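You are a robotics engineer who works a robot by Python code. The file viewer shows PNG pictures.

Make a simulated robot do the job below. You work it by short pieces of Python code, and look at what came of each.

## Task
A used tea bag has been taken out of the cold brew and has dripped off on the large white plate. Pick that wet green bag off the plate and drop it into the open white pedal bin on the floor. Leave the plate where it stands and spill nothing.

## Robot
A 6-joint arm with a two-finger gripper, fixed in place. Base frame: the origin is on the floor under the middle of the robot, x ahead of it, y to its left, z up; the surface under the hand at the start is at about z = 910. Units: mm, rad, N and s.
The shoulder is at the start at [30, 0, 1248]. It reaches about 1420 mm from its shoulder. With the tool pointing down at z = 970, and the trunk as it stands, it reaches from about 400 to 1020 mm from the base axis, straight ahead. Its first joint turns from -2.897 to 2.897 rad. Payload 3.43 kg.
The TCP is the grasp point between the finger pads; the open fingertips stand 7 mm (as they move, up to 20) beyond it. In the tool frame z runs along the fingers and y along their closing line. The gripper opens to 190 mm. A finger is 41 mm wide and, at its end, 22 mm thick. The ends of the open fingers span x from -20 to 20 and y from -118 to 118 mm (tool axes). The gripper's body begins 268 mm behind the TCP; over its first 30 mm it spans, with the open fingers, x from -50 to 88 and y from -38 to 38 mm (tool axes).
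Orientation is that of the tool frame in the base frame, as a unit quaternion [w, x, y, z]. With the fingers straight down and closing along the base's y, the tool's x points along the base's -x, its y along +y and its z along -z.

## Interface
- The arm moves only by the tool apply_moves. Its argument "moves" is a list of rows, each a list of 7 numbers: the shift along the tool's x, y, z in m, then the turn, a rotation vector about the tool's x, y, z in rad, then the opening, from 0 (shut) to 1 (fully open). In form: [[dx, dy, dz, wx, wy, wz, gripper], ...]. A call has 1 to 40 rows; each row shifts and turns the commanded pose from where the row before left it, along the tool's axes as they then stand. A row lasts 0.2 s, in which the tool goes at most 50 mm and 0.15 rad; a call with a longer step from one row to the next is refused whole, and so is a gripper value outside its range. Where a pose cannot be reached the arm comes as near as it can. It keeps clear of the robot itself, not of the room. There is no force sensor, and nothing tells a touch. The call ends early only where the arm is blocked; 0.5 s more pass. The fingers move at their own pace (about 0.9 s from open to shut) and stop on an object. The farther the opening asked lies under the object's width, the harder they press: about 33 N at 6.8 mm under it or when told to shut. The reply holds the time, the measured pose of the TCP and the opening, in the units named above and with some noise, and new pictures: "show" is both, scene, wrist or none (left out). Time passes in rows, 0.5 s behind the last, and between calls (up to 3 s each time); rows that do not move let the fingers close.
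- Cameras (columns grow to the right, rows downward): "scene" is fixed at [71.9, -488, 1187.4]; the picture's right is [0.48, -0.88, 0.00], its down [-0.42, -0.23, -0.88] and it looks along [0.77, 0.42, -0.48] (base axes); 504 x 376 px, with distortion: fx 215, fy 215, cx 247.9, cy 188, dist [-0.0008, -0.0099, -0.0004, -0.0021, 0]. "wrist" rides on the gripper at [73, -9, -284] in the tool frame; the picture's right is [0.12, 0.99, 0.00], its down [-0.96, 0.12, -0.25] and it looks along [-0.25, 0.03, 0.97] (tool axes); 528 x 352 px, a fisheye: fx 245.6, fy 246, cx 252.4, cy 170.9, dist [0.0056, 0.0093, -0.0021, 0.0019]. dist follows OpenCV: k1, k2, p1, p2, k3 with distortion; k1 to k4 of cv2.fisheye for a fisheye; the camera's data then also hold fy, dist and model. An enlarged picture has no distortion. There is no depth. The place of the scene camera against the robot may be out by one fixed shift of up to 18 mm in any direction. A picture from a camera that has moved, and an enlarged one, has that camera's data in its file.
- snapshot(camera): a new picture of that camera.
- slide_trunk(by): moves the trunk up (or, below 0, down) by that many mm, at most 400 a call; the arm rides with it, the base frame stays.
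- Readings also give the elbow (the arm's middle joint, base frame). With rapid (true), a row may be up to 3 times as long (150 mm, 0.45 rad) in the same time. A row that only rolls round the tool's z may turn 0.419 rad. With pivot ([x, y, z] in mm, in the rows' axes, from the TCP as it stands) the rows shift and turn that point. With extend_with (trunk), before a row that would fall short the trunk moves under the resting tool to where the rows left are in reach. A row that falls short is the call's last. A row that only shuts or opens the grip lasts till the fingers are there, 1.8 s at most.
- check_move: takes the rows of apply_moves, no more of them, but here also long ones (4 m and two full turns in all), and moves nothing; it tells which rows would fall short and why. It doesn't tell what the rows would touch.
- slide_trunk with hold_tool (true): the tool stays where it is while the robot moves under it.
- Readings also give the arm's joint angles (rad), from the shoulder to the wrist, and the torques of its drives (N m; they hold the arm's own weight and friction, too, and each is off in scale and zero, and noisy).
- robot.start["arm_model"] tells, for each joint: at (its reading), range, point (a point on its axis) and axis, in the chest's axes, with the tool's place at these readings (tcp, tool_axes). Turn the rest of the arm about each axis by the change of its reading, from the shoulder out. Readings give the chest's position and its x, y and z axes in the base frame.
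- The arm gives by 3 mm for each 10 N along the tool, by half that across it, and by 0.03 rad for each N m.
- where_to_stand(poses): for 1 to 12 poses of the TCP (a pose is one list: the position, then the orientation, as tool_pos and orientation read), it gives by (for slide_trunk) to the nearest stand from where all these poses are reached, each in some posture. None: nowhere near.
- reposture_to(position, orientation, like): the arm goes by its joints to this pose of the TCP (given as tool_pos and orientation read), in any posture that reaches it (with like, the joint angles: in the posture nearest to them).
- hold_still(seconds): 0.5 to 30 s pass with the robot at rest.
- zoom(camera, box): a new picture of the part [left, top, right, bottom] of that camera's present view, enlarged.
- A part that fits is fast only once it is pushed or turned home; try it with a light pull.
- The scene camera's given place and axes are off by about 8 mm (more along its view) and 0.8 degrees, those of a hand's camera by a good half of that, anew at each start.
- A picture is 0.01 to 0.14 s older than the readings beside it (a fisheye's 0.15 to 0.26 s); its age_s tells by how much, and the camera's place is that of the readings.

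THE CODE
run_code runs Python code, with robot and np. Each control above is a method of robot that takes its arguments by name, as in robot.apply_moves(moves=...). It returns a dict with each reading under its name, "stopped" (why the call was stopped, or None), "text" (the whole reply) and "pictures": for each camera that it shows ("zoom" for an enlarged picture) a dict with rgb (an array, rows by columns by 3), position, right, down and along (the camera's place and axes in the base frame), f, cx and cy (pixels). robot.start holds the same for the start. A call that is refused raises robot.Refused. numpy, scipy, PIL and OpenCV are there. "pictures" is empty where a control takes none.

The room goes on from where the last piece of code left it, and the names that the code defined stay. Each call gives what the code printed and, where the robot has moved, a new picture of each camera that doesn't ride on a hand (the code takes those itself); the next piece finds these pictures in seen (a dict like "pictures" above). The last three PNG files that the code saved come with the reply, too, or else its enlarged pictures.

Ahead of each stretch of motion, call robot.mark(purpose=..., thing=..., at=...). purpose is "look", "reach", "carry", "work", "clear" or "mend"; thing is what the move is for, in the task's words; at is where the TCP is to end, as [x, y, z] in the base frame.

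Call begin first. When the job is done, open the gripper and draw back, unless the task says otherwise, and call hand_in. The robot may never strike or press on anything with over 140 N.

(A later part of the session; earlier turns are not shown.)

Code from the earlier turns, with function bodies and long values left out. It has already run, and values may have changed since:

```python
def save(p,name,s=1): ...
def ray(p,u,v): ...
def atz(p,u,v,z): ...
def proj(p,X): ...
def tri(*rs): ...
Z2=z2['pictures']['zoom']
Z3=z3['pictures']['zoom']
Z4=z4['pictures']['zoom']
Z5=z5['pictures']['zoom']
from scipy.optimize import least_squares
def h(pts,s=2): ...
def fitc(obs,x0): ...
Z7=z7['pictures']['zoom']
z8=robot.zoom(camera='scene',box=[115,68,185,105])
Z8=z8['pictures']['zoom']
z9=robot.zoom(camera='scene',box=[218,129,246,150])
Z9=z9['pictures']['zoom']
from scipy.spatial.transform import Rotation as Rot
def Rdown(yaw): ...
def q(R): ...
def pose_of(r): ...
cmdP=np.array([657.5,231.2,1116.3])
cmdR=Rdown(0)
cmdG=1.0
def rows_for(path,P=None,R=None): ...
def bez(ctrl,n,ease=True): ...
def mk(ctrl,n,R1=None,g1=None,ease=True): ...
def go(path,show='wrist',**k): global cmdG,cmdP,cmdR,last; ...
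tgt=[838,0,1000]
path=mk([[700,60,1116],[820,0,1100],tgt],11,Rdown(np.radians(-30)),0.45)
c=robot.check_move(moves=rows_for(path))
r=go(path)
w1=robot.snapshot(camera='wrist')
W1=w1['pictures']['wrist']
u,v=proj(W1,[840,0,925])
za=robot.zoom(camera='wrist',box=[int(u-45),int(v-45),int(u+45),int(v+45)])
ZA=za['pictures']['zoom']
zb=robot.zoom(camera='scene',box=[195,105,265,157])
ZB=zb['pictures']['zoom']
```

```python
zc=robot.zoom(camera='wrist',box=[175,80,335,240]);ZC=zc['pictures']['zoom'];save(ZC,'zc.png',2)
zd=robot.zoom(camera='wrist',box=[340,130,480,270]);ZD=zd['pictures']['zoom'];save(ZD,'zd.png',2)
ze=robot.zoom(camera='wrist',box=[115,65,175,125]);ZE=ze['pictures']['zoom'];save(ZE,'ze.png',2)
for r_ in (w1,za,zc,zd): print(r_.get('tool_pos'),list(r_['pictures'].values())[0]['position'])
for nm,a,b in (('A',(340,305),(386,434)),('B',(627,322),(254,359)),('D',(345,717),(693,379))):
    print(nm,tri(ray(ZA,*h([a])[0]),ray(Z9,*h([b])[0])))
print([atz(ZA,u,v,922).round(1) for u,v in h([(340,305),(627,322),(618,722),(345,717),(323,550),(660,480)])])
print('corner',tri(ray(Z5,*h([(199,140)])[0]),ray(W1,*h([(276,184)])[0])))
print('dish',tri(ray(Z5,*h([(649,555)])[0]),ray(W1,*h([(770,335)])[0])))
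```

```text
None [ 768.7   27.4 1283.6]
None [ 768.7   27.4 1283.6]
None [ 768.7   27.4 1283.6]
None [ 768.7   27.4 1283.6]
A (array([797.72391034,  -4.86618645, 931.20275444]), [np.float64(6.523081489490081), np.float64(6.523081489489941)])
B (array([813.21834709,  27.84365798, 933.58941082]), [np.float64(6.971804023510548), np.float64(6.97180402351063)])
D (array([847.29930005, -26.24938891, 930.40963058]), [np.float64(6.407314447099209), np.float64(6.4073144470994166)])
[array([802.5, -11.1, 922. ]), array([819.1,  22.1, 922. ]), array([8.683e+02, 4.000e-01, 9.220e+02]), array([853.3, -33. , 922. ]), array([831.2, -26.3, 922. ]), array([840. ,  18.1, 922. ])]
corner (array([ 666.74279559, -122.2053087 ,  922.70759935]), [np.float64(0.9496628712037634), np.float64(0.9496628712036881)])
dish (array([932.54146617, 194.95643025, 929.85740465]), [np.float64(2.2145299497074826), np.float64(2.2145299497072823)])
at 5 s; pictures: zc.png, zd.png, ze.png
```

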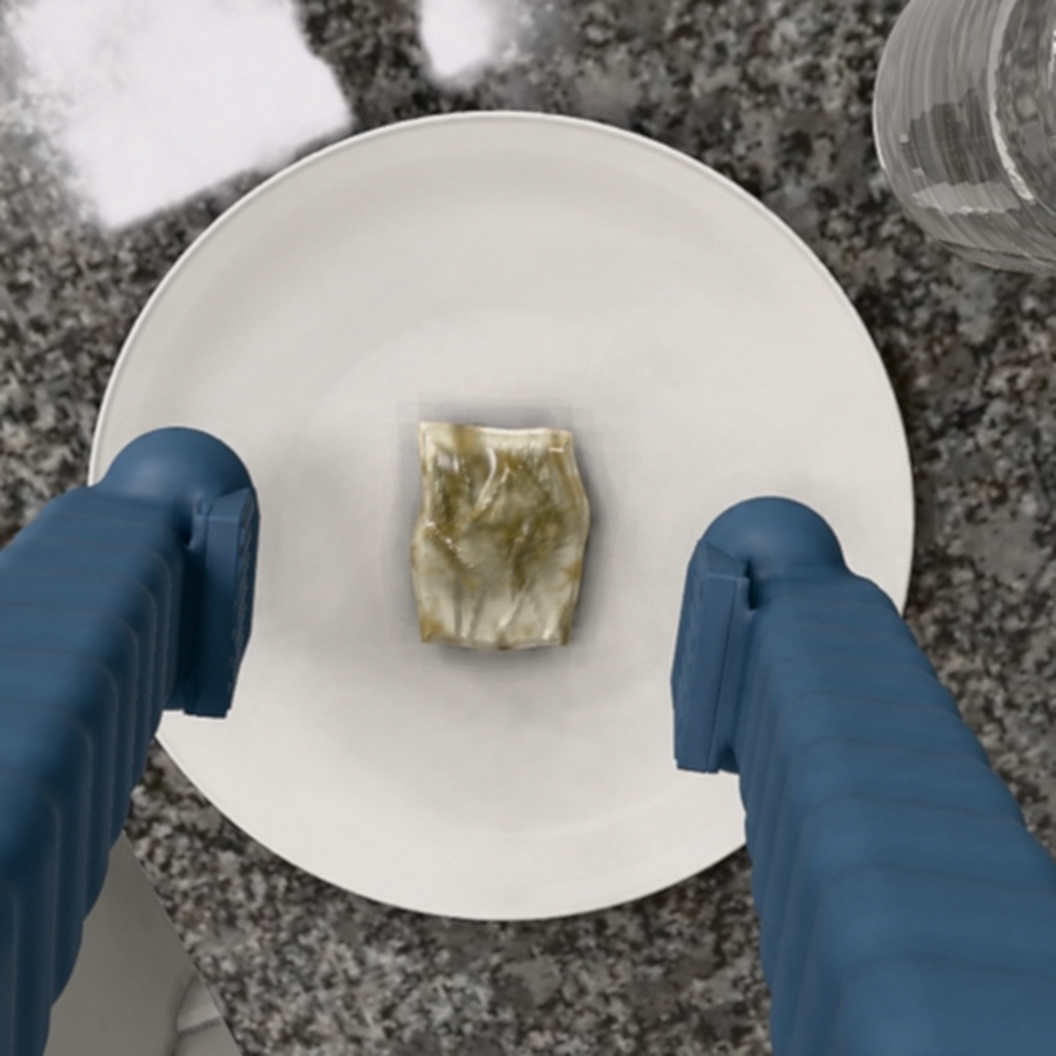

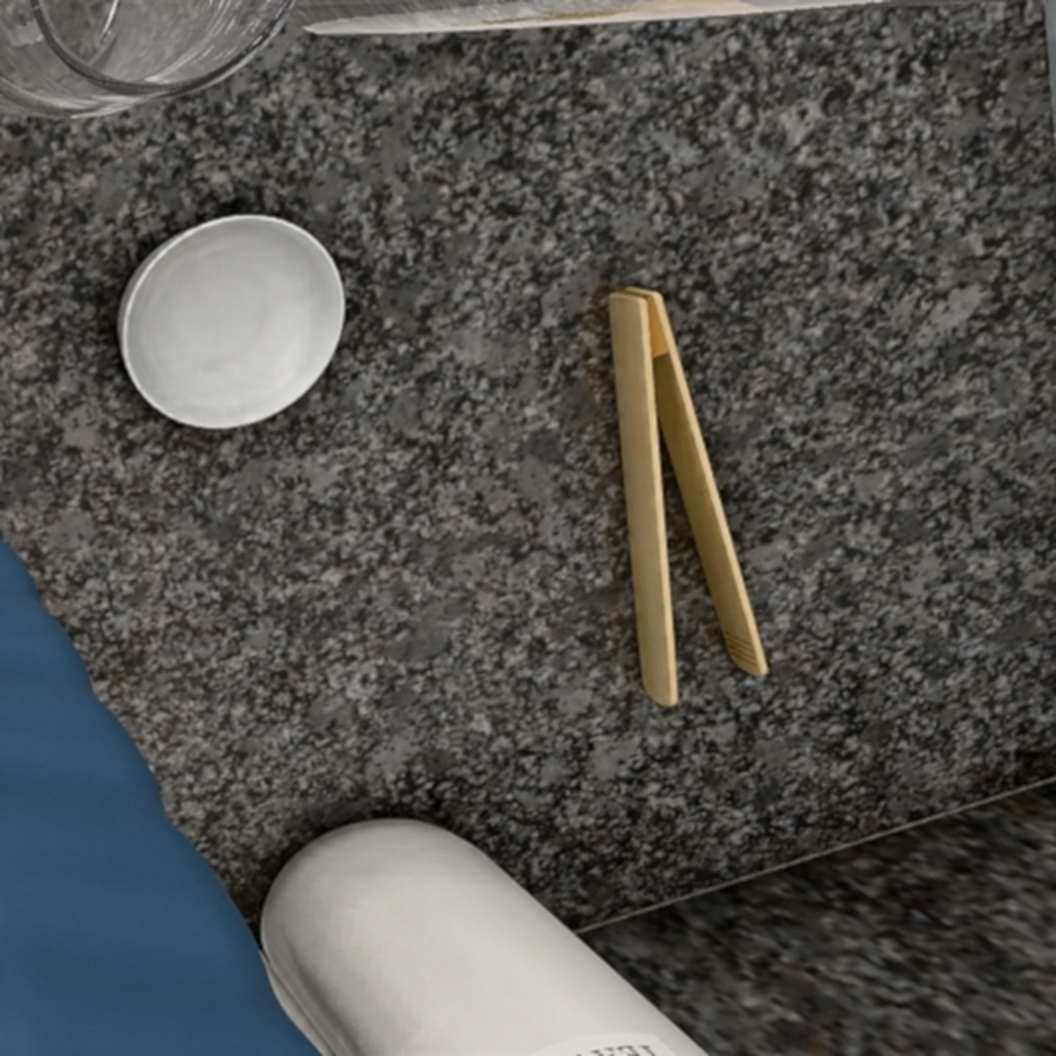

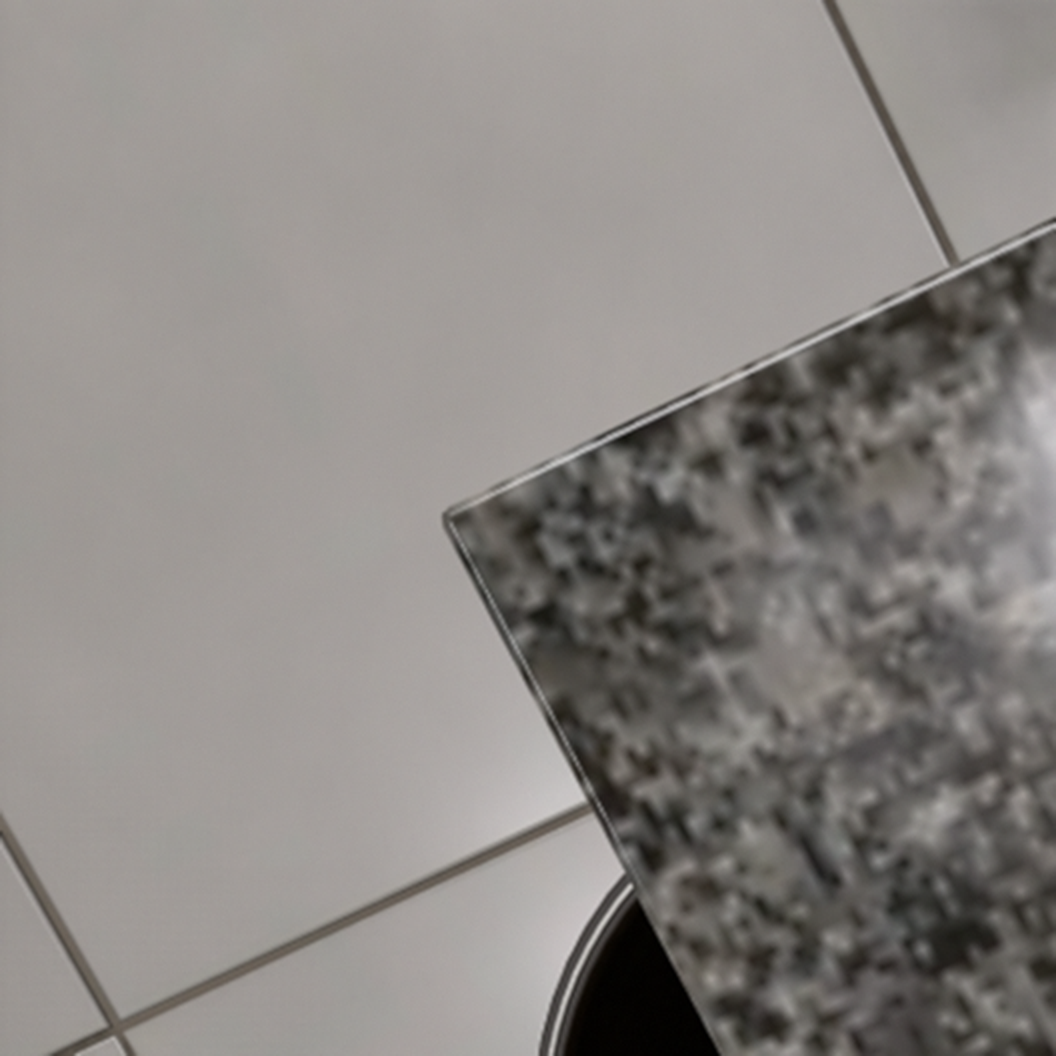

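```python
T0=(np.array([657.5,231.2,1116.3]),Rdown(0)); T1=pose_of(r)
def corr(p,x,T=None):
    p=dict(p)
    if T is None: dp=x[0:3];dR=Rot.from_rotvec(x[3:6])
    else: dp=T[1].apply(x[6:9]);dR=Rot.from_rotvec(T[1].apply(x[9:12]))
    p['position']=np.array(p['position'])+dp
    for k in('right','down','along'):p[k]=dR.apply(np.array(p[k]))
    return p
cams={'Z2':(Z2,None),'Z3':(Z3,None),'Z8':(Z8,None),'Z9':(Z9,None),'ZB':(ZB,None),'Z7':(Z7,None),'Z4':(Z4,T0),'Z5':(Z5,T0),'ZA':(ZA,T1),'ZC':(ZC,T1),'ZD':(ZD,T1),'ZE':(ZE,T1)}
pts={'corner':[('Z4',(232,666)),('ZE',(446,517)),('Z3',(553,712))],
'T1':[('Z4',(266,320)),('ZE',(118,1026))],'T2':[('Z4',(809,386)),('Z2',(368.5,690.5))],
'tg1':[('ZD',(674,701)),('Z5',(778,803)),('Z3',(219,66))],'tg2':[('ZD',(765,671)),('Z5',(820,807)),('Z3',(145,58))],
'A':[('ZA',(340,305)),('Z9',(386,434))],'B':[('ZA',(627,322)),('Z9',(254,359))],'D':[('ZA',(345,717)),('Z9',(693,379))]}
circ={'plate':[('Z3',[(110,372),(847,352),(520,258),(480,463),(200,302),(780,300),(220,435),(750,420),(350,268),(650,267)]),
 ('Z5',[(238,352),(290,291),(465,312),(500,355),(516,410),(505,475),(460,520),(395,535)]),
 ('ZC',[(500,111),(89,485),(915,520),(510,920),(158,738),(745,845),(215,218),(790,228),(300,865),(350,137),(670,147)])],
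 'dish':[('Z3',[(238,200),(130,178),(60,183),(120,237),(200,226)]),('Z5',[(596,555),(703,556),(648,506),(650,603)]),('ZD',[(120,335),(345,305),(245,214),(215,428)])],
 'bin':[('Z7',[(321,490),(664,530),(520,652),(380,600),(620,610),(380,385),(600,412)]),('Z4',[(362,625),(530,459),(742,660),(400,520),(450,477),(640,490),(700,555),(730,615)]),('ZE',[(540,1050),(575,945),(628,876)])]}
fing=[('Z8',0,1,[(89,400),(100,438),(130,460),(190,473),(260,466),(295,447),(308,412)]),('Z8',0,-1,[(692,435),(705,472),(735,497),(775,505),(850,495),(890,475),(909,435)]),
('ZB',1,1,[(325,215),(335,245),(360,262),(390,268),(460,260),(495,243),(507,212)]),('ZB',1,-1,[(509,290),(520,320),(545,337),(570,340),(660,327),(695,310),(708,275)]),
('ZC',1,-1,[(105,475),(130,442),(180,427),(225,442),(250,480)]),('ZC',1,1,[(705,535),(730,506),(772,496),(820,514),(843,555)]),
('Z4',0,-1,[(655,770),(690,733),(745,718),(800,738),(825,772)]),('Z5',0,1,[(965,255),(1000,229),(1035,250)])]
def res(x,verbose=False):
    C={k:corr(p,x,T) for k,(p,T) in cams.items()}
    R=list(x[0:3]/12)+list(x[3:6]/0.012)+list(x[6:9]/3.5)+list(x[9:12]/0.007)
    for n,ob in pts.items():
        rs=[ray(C[c],*h([uv])[0]) for c,uv in ob];X,e=tri(*rs)
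        sg=1.0
        if n in('T1','T2'): X[2]=0;sg=3
        for o,d in rs:R+=list(np.cross(X-o,d)/sg)
        if verbose:print(n,X.round(1),np.round(e,1))
    for i,(n,ob) in enumerate(circ.items()):
        c=x[18+4*i:22+4*i];e=[]
        for cn,pp in ob:
            for u,v in h(pp):
                X=atz(C[cn],u,v,c[2]);e.append(np.hypot(*(X[:2]-c[:2]))-c[3])
        R+=list(np.array(e)/(3 if n=='bin' else 1.2))
        if verbose:print(n,c.round(1),np.round(e,1))
    rho,hl,y0,z0,y1,z1_=x[12:18]
    R+=[(rho-11.5)/1,(hl+rho-20.5)/.5,(y0+rho-118)/.7,(z0+rho-7)/.7,(y1-rho-42.7)/1.5,(z1_+rho-19)/1.5]
    for cn,k,s,pp in fing:
        P,Rr=(T0,T1)[k];yy,zz=((y0,z0),(y1,z1_))[k]
        seg=np.array([P+Rr.apply([a,s*yy,zz]) for a in np.linspace(-hl,hl,41)]);e=[]
        for u,v in h(pp):
            o,d=ray(C[cn],u,v);e.append(np.linalg.norm(np.cross(seg-o,d),axis=1).min()-rho)
        R+=list(np.array(e)/0.8)
        if verbose:print(cn,s,np.round(e,1))
    return np.array(R)
x0=np.r_[np.zeros(12),11,9.5,107,-4,54,8,840,-3,935,98,932,195,930,35,720,-315,360,120]
x0[:3]=[5,-10,0]
sol=least_squares(res,x0,x_scale=np.r_[[5]*3,[.005]*3,[3]*3,[.004]*3,[1]*18],loss='soft_l1');X_=sol.x
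print(X_[:18].round(4));res(X_,True)
print(np.sqrt(np.diag(np.linalg.inv(sol.jac.T@sol.jac))).round(3))
```

```text
[ 4.292000e-01 -2.549700e+00 -5.670700e+00  6.700000e-03  3.500000e-03
 -9.300000e-03  2.254800e+00  8.852800e+00  1.021200e+00 -2.600000e-03
 -2.400000e-03  2.900000e-03  1.422090e+01  1.418570e+01  1.094117e+02
 -7.012600e+00  5.800360e+01  3.078200e+00]
corner [ 666.  -120.3  909.1] [0.2 0.4 0.4]
T1 [ 526.7 -722.6    0. ] [0.5 0.5]
T2 [ 526.5 -274.2    0. ] [0. 0.]
tg1 [1166.2  332.   921.2] [0.5 0.1 0.4]
tg2 [1166.4  367.6  921.3] [0.5 0.2 0.4]
A [805.9  -1.9 922.5] [0. 0.]
B [822.   31.4 925.2] [0.2 0.2]
D [856.8 -23.9 920.4] [0.2 0.2]
plate [839.2   5.7 931.1  99.2] [ 0.1  0.1  1.   2.4 -0.3 -3.6 -1.9 -0.1  1.2 -0.8 -0.3 -0.2  1.   0.1
 -1.3  0.4  1.  -0.2 -0.4  0.5 -0.2  0.1  0.1  0.5  0.9 -0.7 -0.5  0.2
 -0.6]
dish [936.4 205.1 928.5  40.3] [-0.6  0.1  0.7  0.1  0.6 -0.9 -0.2  2.5 -0.  -0.1 -0.4 -1.8  0.5]
bin [ 727.9 -312.8  346.3  122.8] [-0.9  2.1  0.7 -1.8 -2.1  0.  -1.7  0.9 -0.2  2.2 -1.5 -0.4  2.4 -0.8
 -0.3  1.1  1.1 -0.4]
Z8 1 [ 0.3  0.7 -0.4  0.8  0.8 -0.2  0.2]
Z8 -1 [-0.3 -0.2 -0.3  0.1 -0.  -0.7  0.5]
ZB 1 [ 0.5  0.4 -0.4  0.8  1.2  0.5 -0.2]
ZB -1 [ 0.4  0.1 -0.6 -0.8 -0.7 -0.   0.4]
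ZC -1 [ 0.2 -0.1 -0.3  0.1  0.1]
ZC 1 [-0.4 -0.2 -0.4 -0.   0.3]
Z4 -1 [1.2 0.5 0.4 0.4 0. ]
Z5 1 [-0.  -0.  -0.7]
[2.049e+00 2.107e+00 2.068e+00 2.000e-03 2.000e-03 3.000e-03 6.860e-01
 5.160e-01 1.267e+00 1.000e-03 2.000e-03 2.000e-03 4.530e-01 5.760e-01
 5.200e-01 8.430e-01 3.910e-01 1.059e+00 6.430e-01 5.200e-01 1.032e+00
 3.500e-01 1.181e+00 9.710e-01 1.098e+00 4.550e-01 2.299e+00 1.632e+00
 3.177e+00 1.267e+00]
at 5 s; pictures: none, as the robot has not moved
```

```python
import inspect
def res2(x):
    R=res(x)
    # drop the shape priors (keep the tip height ones)
    n_f=sum(len(f[3]) for f in fing)
    i=len(R)-n_f-6
    R[i]*=0.05;R[i+1]*=0.02;R[i+2]*=0.05;R[i+4]*=0.3;R[i+5]*=0.5
    return R
sol=least_squares(res2,X_,x_scale=np.r_[[5]*3,[.005]*3,[3]*3,[.004]*3,[1]*18],loss='soft_l1');X_=sol.x
np.set_printoptions(suppress=True)
print(X_[:18].round(4));res(X_,True)
cZA=corr(ZA,X_,T1);cZ9=corr(Z9,X_)
out=np.array([atz(cZA,u,v,922.5) for u,v in h([(340,305),(345,440),(323,550),(345,717),(618,722),(645,580),(660,480),(627,322)])]);print(out.round(1))
ctr=out[[0,3,4,7]].mean(0);print(ctr)
for yaw in (-22,-24,-26):
    print(yaw,Rdown(np.radians(yaw)).inv().apply(out-ctr)[:,:2].round(1).tolist())
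for z in (912,916,920,924,928,932): print(z,(proj(cZ9,[ctr[0],ctr[1],z])*2).round())
```

```text
[  0.9348  -3.3818  -6.0159   0.0071   0.0031  -0.0082   2.4767   8.6857
   0.3373  -0.0029  -0.0024   0.0023  14.6106  13.9403 109.8011  -7.529
  58.0501   2.4228]
corner [ 665.9 -120.5  909.4] [0.3 0.5 0.5]
T1 [ 526.9 -722.6    0. ] [0.5 0.5]
T2 [ 526.7 -274.     0. ] [0.3 0.3]
tg1 [1165.9  332.4  921.8] [0.5 0.1 0.4]
tg2 [1166.1  368.   921.9] [0.6 0.2 0.4]
A [805.8  -1.9 922.7] [0.1 0.1]
B [821.9  31.4 925.5] [0.2 0.2]
D [856.7 -23.9 920.7] [0.2 0.2]
plate [839.1   5.7 931.4  99.3] [-0.   0.1  1.1  2.5 -0.4 -3.7 -1.9 -0.   1.2 -0.7 -0.4 -0.2  0.9 -0.1
 -1.4  0.4  1.  -0.1 -0.3  0.5 -0.1  0.1  0.1  0.5  1.  -0.6 -0.6  0.3
 -0.5]
dish [936.3 205.3 928.8  40.3] [-0.7  0.2  0.7  0.2  0.7 -0.8 -0.3  2.4  0.  -0.2 -0.3 -1.7  0.4]
bin [ 728.  -312.6  347.   122.8] [-1.1  2.1  0.6 -2.  -2.1 -0.  -1.6  0.8 -0.2  2.3 -1.5 -0.4  2.5 -0.7
 -0.2  1.2  1.2 -0.4]
Z8 1 [-0.   0.5 -0.5  0.7  0.6 -0.3  0.1]
Z8 -1 [-0.4 -0.1 -0.2  0.  -0.1 -0.9  0.1]
ZB 1 [ 0.3  0.4 -0.3  0.8  1.2  0.5 -0.3]
ZB -1 [ 0.2  0.1 -0.5 -0.7 -0.7  0.   0.2]
ZC -1 [-0.1 -0.2 -0.2  0.1 -0.2]
ZC 1 [-0.6 -0.2 -0.3 -0.  -0. ]
Z4 -1 [0.7 0.2 0.4 0.4 0.1]
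Z5 1 [-0.   0.1 -1.1]
[[805.8  -1.9 922.5]
 [822.2  -8.5 922.5]
 [834.4 -17.1 922.5]
 [856.4 -23.8 922.5]
 [871.5   9.5 922.5]
 [854.9  20.3 922.5]
 [843.3  27.2 922.5]
 [822.4  31.3 922.5]]
[839.04656495   3.76494266 922.5       ]
-22 [[28.7, -17.7], [11.1, -17.7], [-3.5, -21.1], [-26.4, -19.0], [-28.0, 17.5], [-8.5, 21.3], [4.9, 23.4], [25.7, 19.3]]
-24 [[28.1, -18.7], [10.4, -18.1], [-4.3, -21.0], [-27.1, -18.1], [-27.3, 18.4], [-7.8, 21.5], [5.7, 23.2], [26.4, 18.4]]
-26 [[27.4, -19.6], [9.8, -18.4], [-5.0, -20.8], [-27.7, -17.1], [-26.7, 19.4], [-7.0, 21.8], [6.5, 23.0], [27.0, 17.4]]
912 [477. 441.]
916 [476. 415.]
920 [475. 389.]
924 [473. 363.]
928 [472. 336.]
932 [471. 310.]
at 5 s; pictures: none, as the robot has not moved
```

```python
cmdP=T1[0].copy()
tgt=[839.0,4.7,938.5]
robot.mark(purpose='reach',thing='wet green tea bag',at=tgt)
R1=Rdown(np.radians(-24));g1=0.32
path=[(cmdP+(np.array(tgt)-cmdP)*np.array([a,a,b]),Rdown(np.radians(-30+6*a)),cmdG+(g1-cmdG)*a) for a,b in ((.35,.2),(.75,.5),(1,.78),(1,.93),(1,1))]
r2=go(path)
w2=robot.snapshot(camera='wrist');W2=w2['pictures']['wrist']
zf=robot.zoom(camera='wrist',box=[190,120,300,230]);ZF=zf['pictures']['zoom'];save(ZF,'zf.png',2)
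zg=robot.zoom(camera='scene',box=[210,122,252,153]);ZG=zg['pictures']['zoom'];save(ZG,'zg.png',2)
```

```text
time_s: 6.8
tool_pos: [840.7, 3.0, 938.2]
orientation: [0.0, 0.208, 0.978, 0.002]
width: 60.6
joint angles: [-0.002, 0.833, 0.0, 1.436, 0.005, 0.873, 0.419]
joint torques: [-0.82, -40.59, 0.41, -17.96, -0.12, -0.08, -0.13]
elbow: [485.4, 2.8, 1597.2]
joints allow a turn about the tool's z of: [2.443, -3.316]
trunk travel left (down, up): [-225.0, 215.0]
chest position: [1.3, -0.2, 1247.4]
chest axes: [[1.0, -0.0001, -0.001], [0.0001, 1.0, 0.0], [0.001, 0.0, 1.0]]
err [ 1.7 -1.7 -0.3] [-0.004  0.001  0.   ]
at 7 s; pictures: scene, zf.png, zg.png
```

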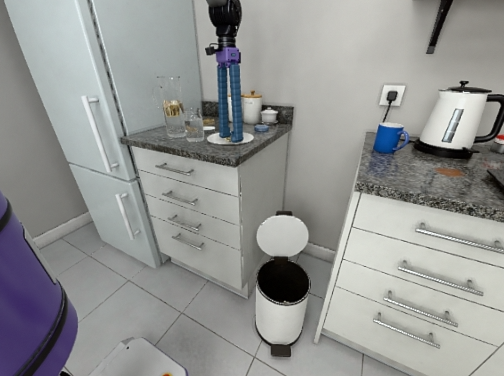

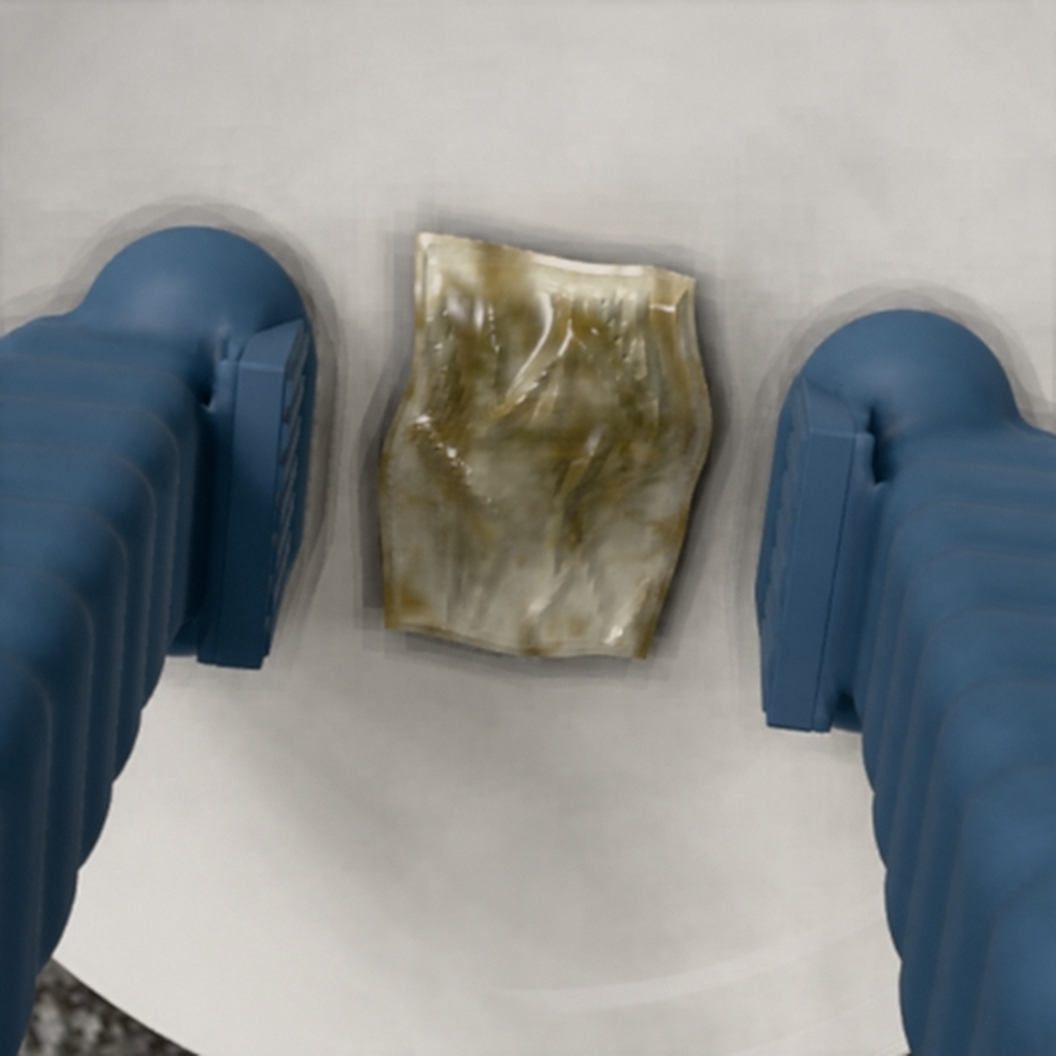

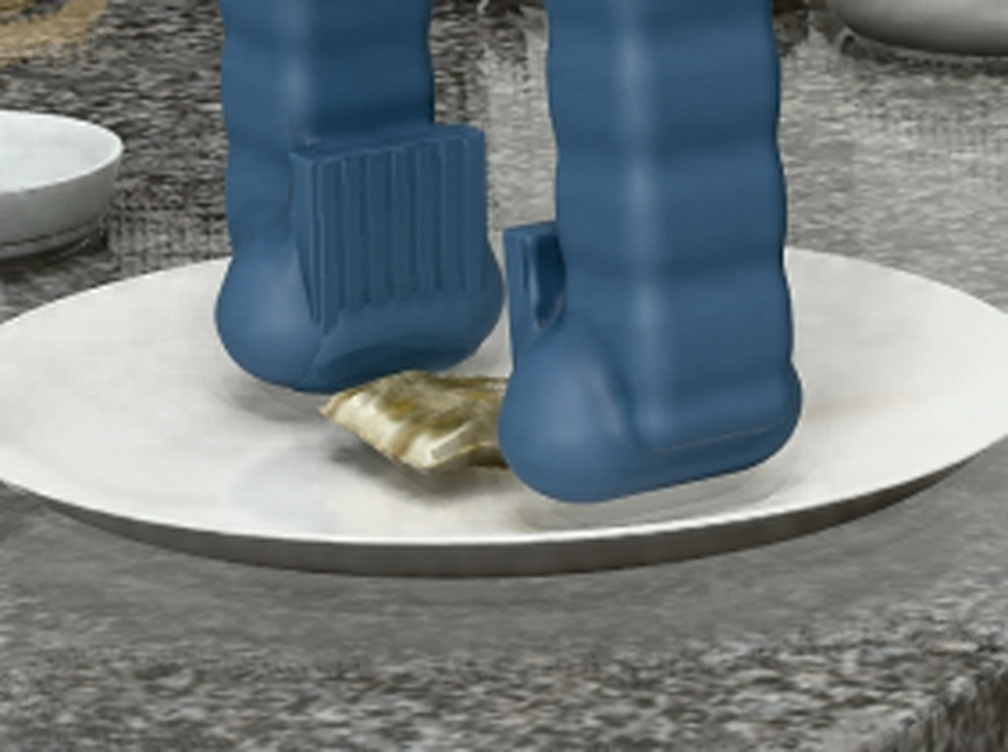

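```python
tgt=cmdP+np.array([0,0,-3.0])
robot.mark(purpose='reach',thing='wet green tea bag',at=[840.7,3.0,935.2])
r3=go([(tgt,cmdR,50/190)])
zf=robot.zoom(camera='wrist',box=[190,120,300,230]);ZF3=zf['pictures']['zoom'];save(ZF3,'zf.png',2)
zg=robot.zoom(camera='scene',box=[210,122,252,153]);ZG3=zg['pictures']['zoom'];save(ZG3,'zg.png',2)
```

```text
time_s: 7.4
tool_pos: [839.5, 4.0, 936.5]
orientation: [-0.001, 0.208, 0.978, 0.002]
width: 49.2
joint angles: [-0.003, 0.836, 0.0, 1.438, 0.003, 0.869, 0.421]
joint torques: [1.39, -39.34, 0.9, -17.92, -0.67, -0.43, -0.06]
elbow: [483.0, 1.9, 1596.9]
joints allow a turn about the tool's z of: [2.443, -3.316]
trunk travel left (down, up): [-225.0, 215.0]
chest position: [1.3, -0.2, 1247.4]
chest axes: [[1.0, 0.0, -0.0009], [0.0, 1.0, 0.0], [0.0009, 0.0, 1.0]]
err [ 0.5 -0.7  1. ] [-0.003  0.003  0.   ]
at 7 s; pictures: scene, zf.png, zg.png
```

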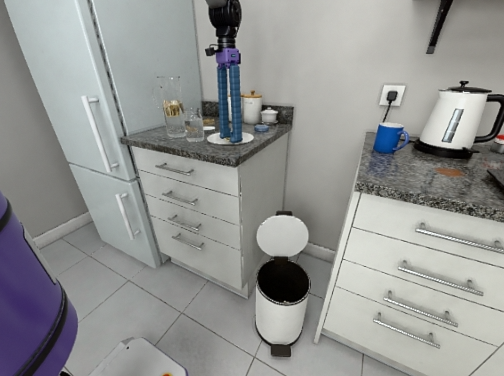

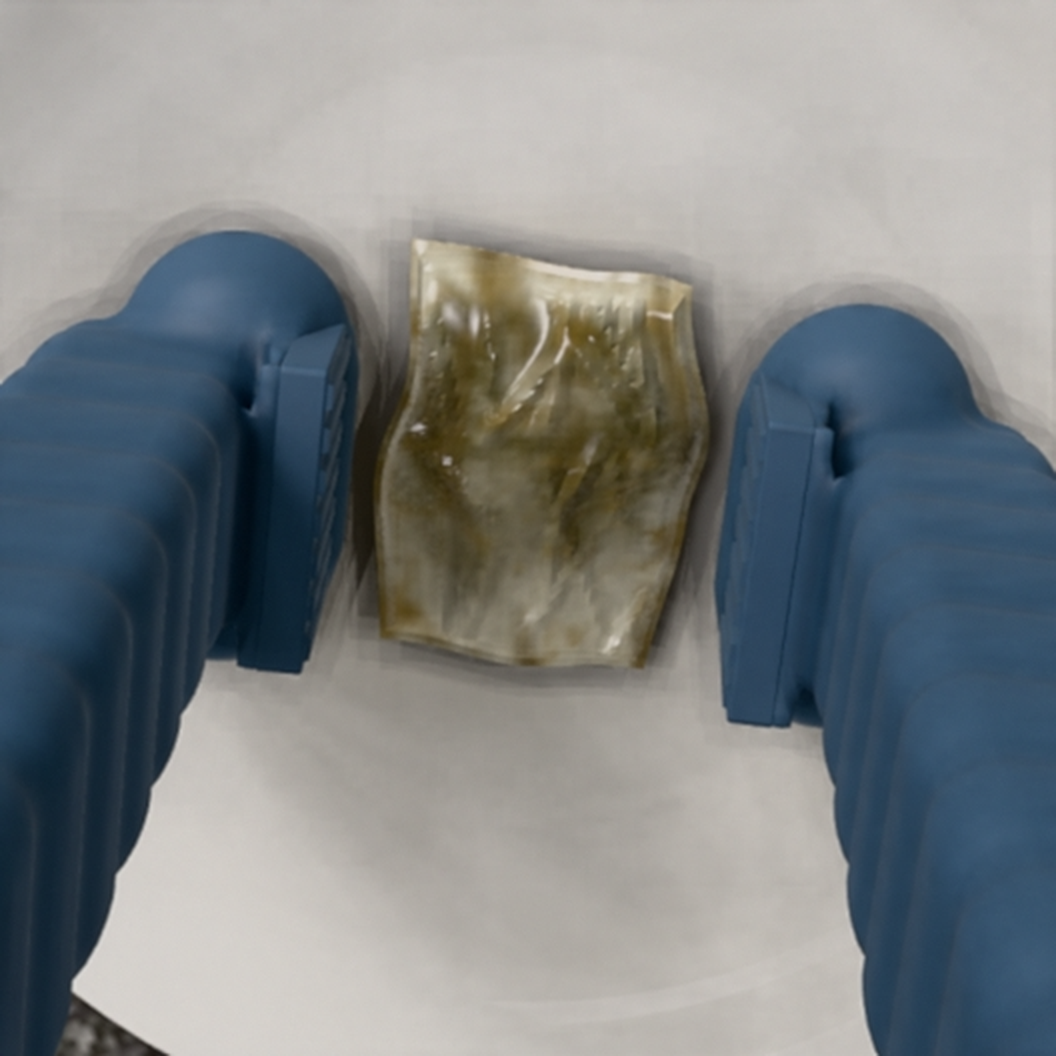

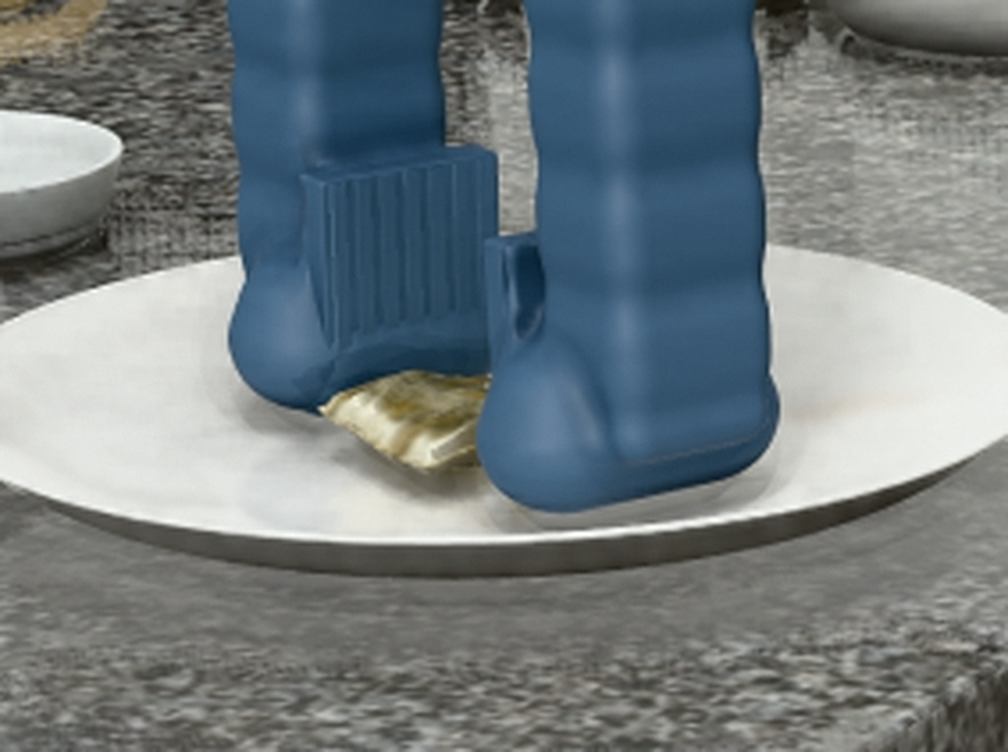

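```python
tgt=cmdP+np.array([0,0,-2.0])
robot.mark(purpose='reach',thing='wet green tea bag',at=[839.5,4.0,933.5])
r4=go([(tgt,cmdR,45/190),(tgt,cmdR,37/190)])
zf=robot.zoom(camera='wrist',box=[190,120,300,230]);ZF4=zf['pictures']['zoom'];save(ZF4,'zf.png',2)
zg=robot.zoom(camera='scene',box=[210,122,252,153]);ZG4=zg['pictures']['zoom'];save(ZG4,'zg.png',2)
```

```text
time_s: 8.0
tool_pos: [840.9, 4.7, 935.7]
orientation: [-0.001, 0.207, 0.978, 0.0]
width: 36.7
joint angles: [-0.005, 0.838, 0.0, 1.435, 0.002, 0.869, 0.424]
joint torques: [-0.97, -36.62, 0.41, -13.87, 0.0, -0.01, -0.07]
elbow: [483.8, 4.2, 1593.8]
joints allow a turn about the tool's z of: [2.443, -3.316]
trunk travel left (down, up): [-225.0, 215.0]
chest position: [0.8, -0.3, 1247.5]
chest axes: [[1.0, 0.0, -0.0006], [0.0, 1.0, 0.0], [0.0006, 0.0, 1.0]]
err [1.9 0.  2.2] [ 0.     0.002 -0.002]
at 8 s; pictures: scene, zf.png, zg.png
```

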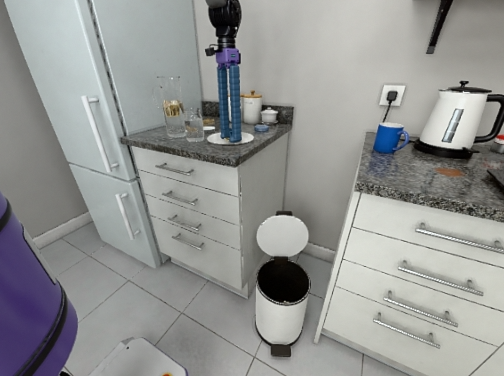

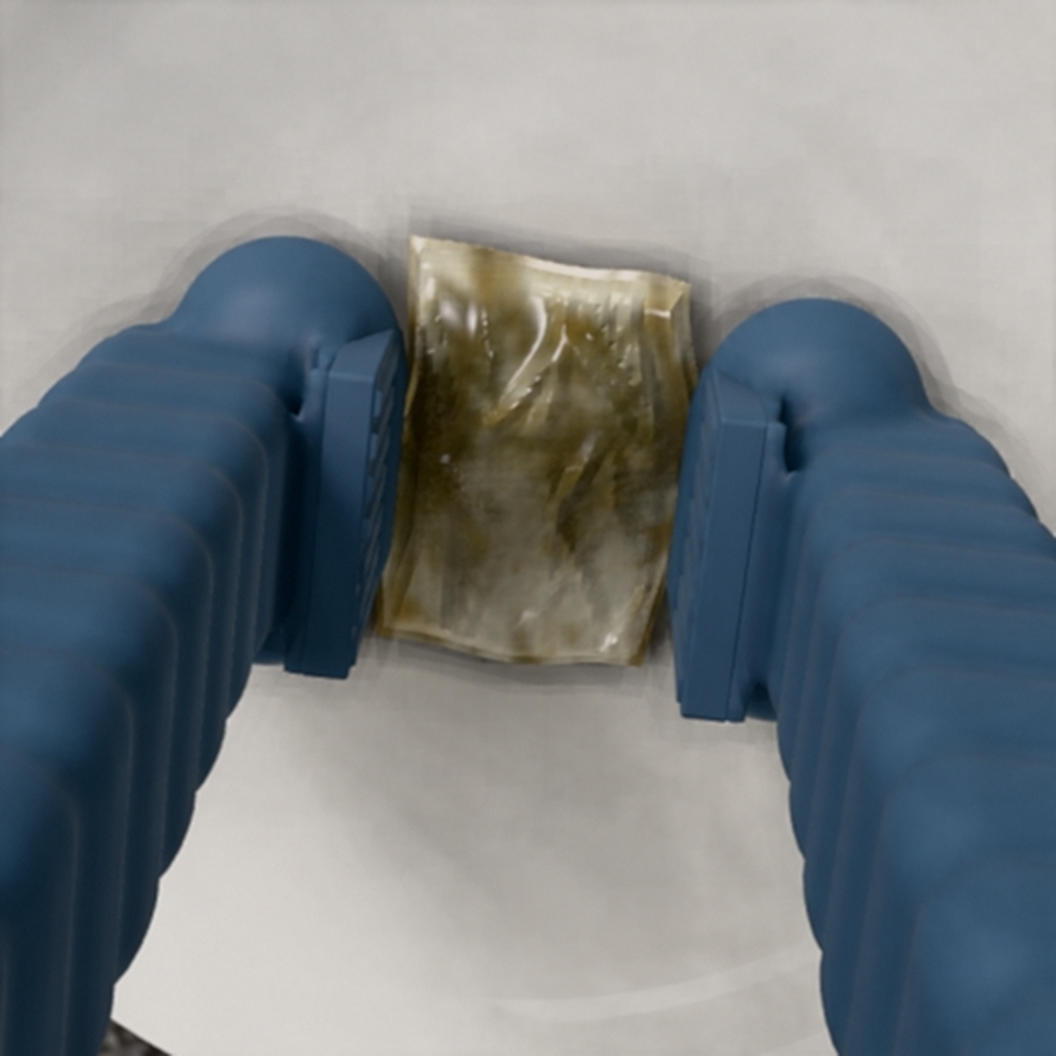

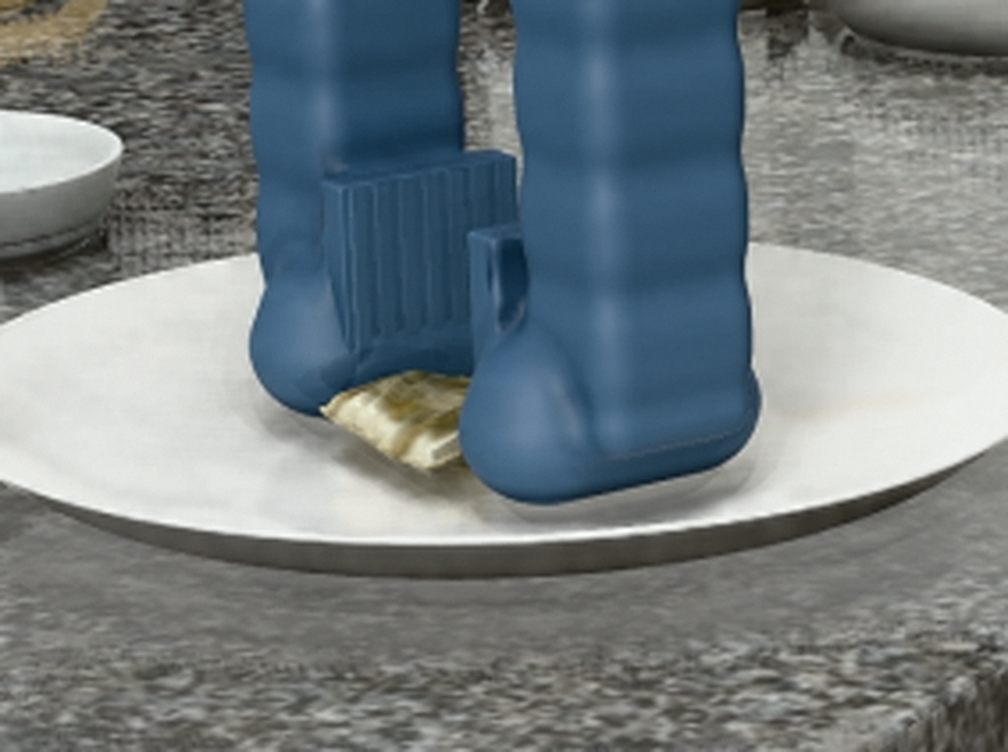

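```python
tgt=cmdP+np.array([0,0,1.0])
robot.mark(purpose='reach',thing='wet green tea bag',at=[840,4.5,935.5])
r5=go([(tgt,cmdR,29/190)])
zf=robot.zoom(camera='wrist',box=[190,120,300,230]);ZF5=zf['pictures']['zoom'];save(ZF5,'zf.png',2)
zg=robot.zoom(camera='scene',box=[210,122,252,153]);ZG5=zg['pictures']['zoom'];save(ZG5,'zg.png',2)
```

```text
time_s: 8.6
tool_pos: [840.9, 4.8, 935.8]
orientation: [-0.001, 0.207, 0.978, -0.001]
width: 27.2
joint angles: [-0.005, 0.838, 0.0, 1.435, -0.002, 0.871, 0.426]
joint torques: [-1.78, -36.93, 0.36, -16.74, 0.41, -0.79, -0.02]
elbow: [484.0, 3.3, 1596.9]
joints allow a turn about the tool's z of: [2.443, -3.316]
trunk travel left (down, up): [-225.0, 215.0]
chest position: [0.9, -0.3, 1247.4]
chest axes: [[1.0, 0.0, -0.0006], [0.0, 1.0, 0.0001], [0.0006, -0.0001, 1.0]]
err [1.9 0.1 1.3] [ 0.002  0.002 -0.002]
at 9 s; pictures: scene, zf.png, zg.png
```

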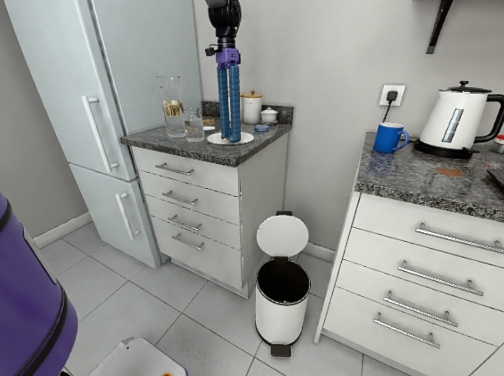

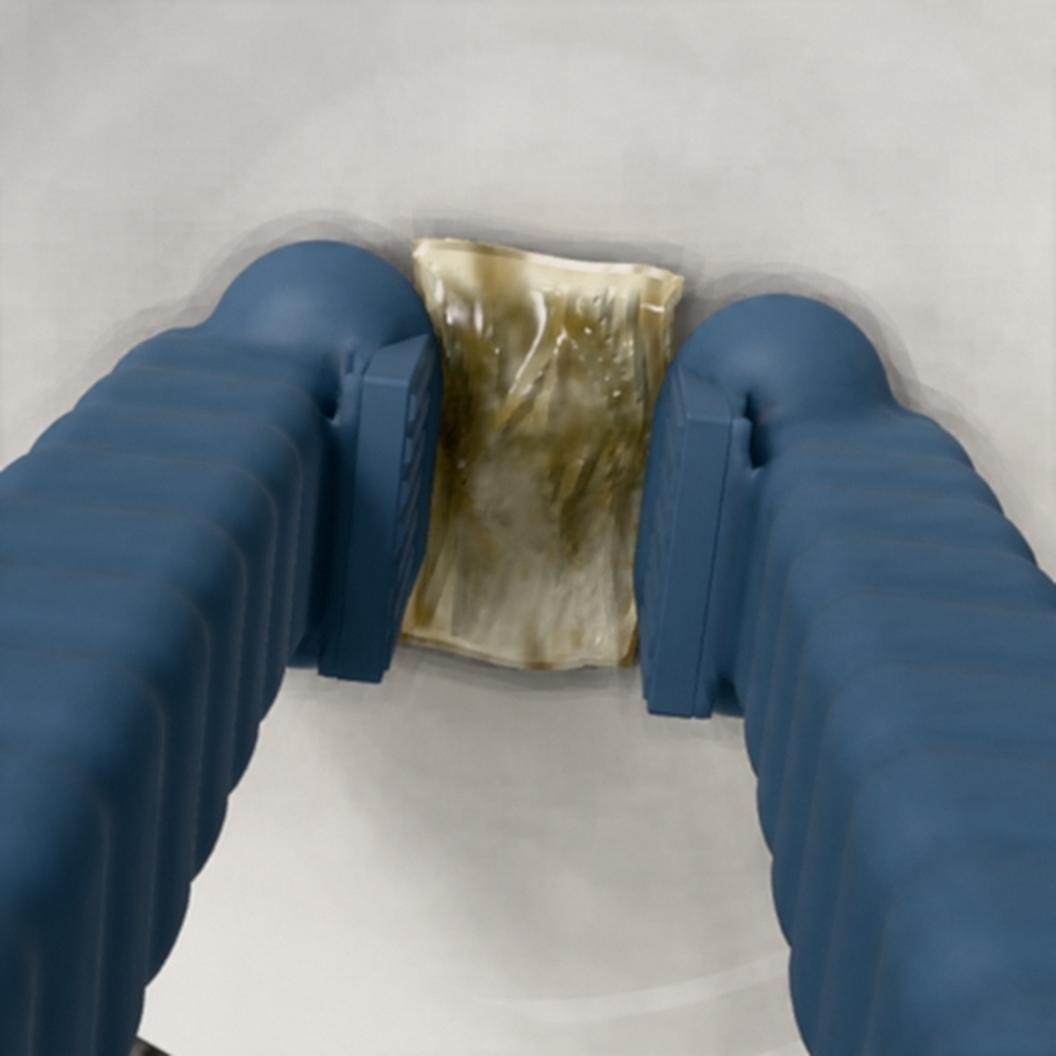

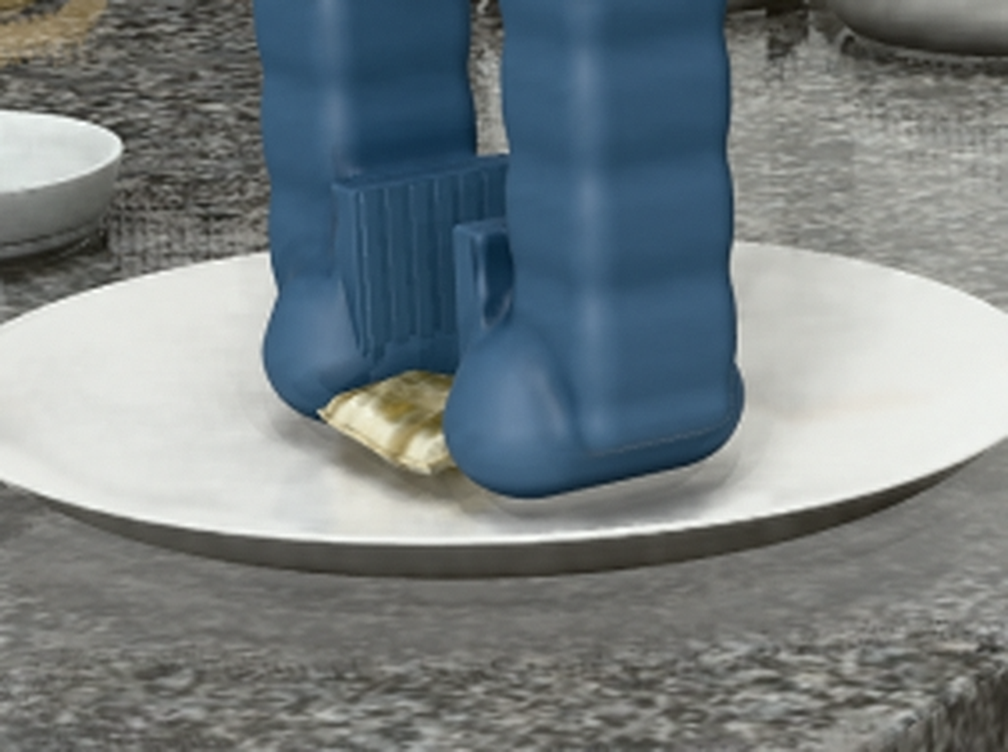

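```python
r6=go([(cmdP,cmdR,18/190)])
zf=robot.zoom(camera='wrist',box=[190,120,300,230]);ZF6=zf['pictures']['zoom'];save(ZF6,'zf.png',2)
zg=robot.zoom(camera='scene',box=[210,122,252,153]);ZG6=zg['pictures']['zoom'];save(ZG6,'zg.png',2)
```

```text
time_s: 9.2
tool_pos: [842.5, 4.4, 937.1]
orientation: [-0.001, 0.207, 0.978, -0.001]
width: 17.2
joint angles: [-0.007, 0.838, 0.0, 1.435, -0.002, 0.871, 0.426]
joint torques: [-0.44, -36.77, 1.89, -16.84, 0.28, -0.26, -0.03]
elbow: [484.0, 3.3, 1596.9]
joints allow a turn about the tool's z of: [2.443, -3.316]
trunk travel left (down, up): [-225.0, 215.0]
chest position: [1.0, -0.2, 1247.4]
chest axes: [[1.0, 0.0, -0.0007], [0.0, 1.0, 0.0], [0.0007, 0.0, 1.0]]
err [ 3.5 -0.3  2.6] [ 0.002  0.002 -0.002]
at 9 s; pictures: scene, zf.png, zg.png
```

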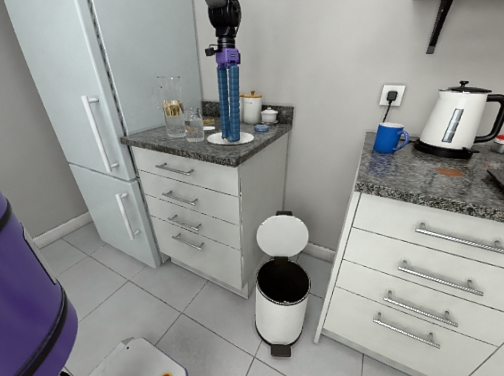

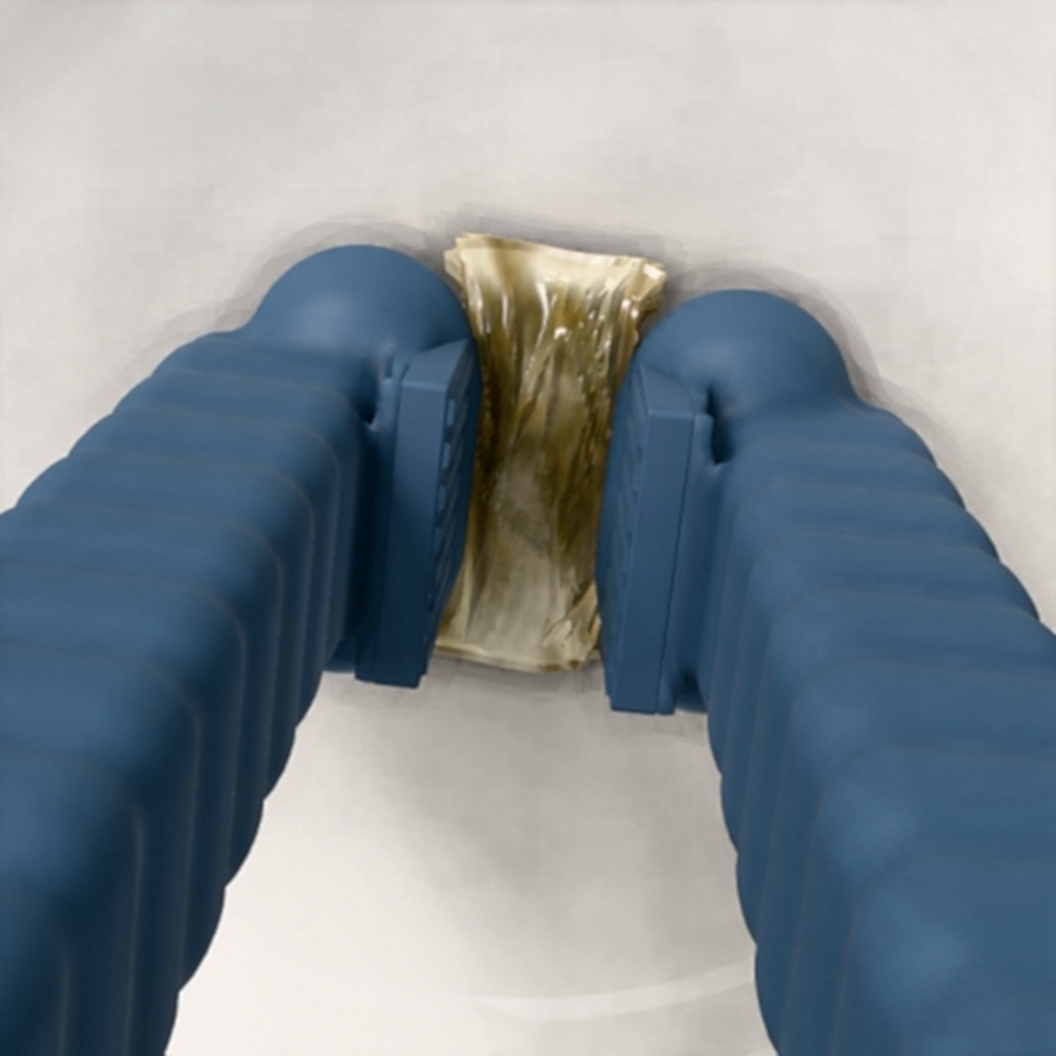

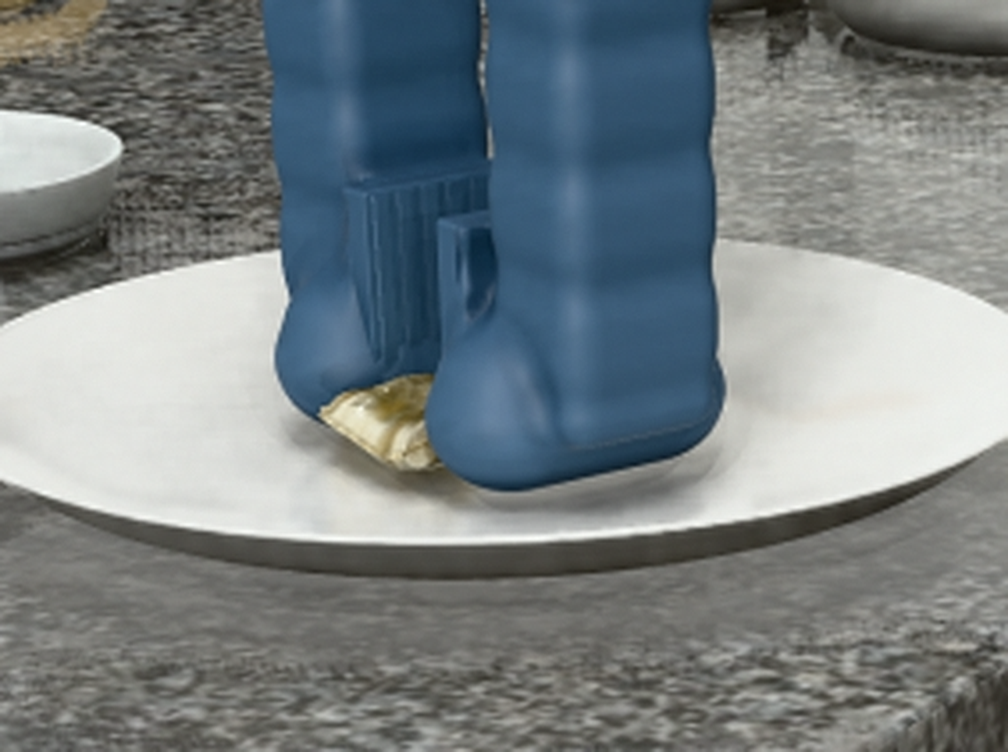

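```python
g=14/190
P0=cmdP.copy()
robot.mark(purpose='carry',thing='wet green tea bag',at=[839,4.7,985])
r7=go([(P0,cmdR,g),(P0+[0,0,1],cmdR,g),(P0+[0,0,8],cmdR,g),(P0+[0,0,22],cmdR,g),(P0+[0,0,39],cmdR,g),(P0+[0,0,50],cmdR,g)])
zf=robot.zoom(camera='wrist',box=[190,120,300,230]);ZF7=zf['pictures']['zoom'];save(ZF7,'zf.png',2)
zg=robot.zoom(camera='scene',box=[200,110,260,155]);ZG7=zg['pictures']['zoom'];save(ZG7,'zg.png',2)
```

```text
time_s: 11.0
tool_pos: [843.2, 3.5, 982.9]
orientation: [-0.001, 0.207, 0.978, -0.001]
width: 12.5
joint angles: [-0.005, 0.792, 0.0, 1.403, 0.0, 0.948, 0.424]
joint torques: [-0.45, -39.47, 0.39, -19.39, -0.14, -0.13, -0.18]
elbow: [467.1, 1.5, 1615.8]
joints allow a turn about the tool's z of: [2.443, -3.316]
trunk travel left (down, up): [-225.0, 215.0]
chest position: [1.6, -0.1, 1247.4]
chest axes: [[1.0, 0.0, -0.0012], [0.0, 1.0, -0.0001], [0.0012, 0.0001, 1.0]]
err [ 4.2 -1.2 -1.6] [ 0.002  0.002 -0.002]
at 14 s; pictures: scene, zf.png, zg.png
```

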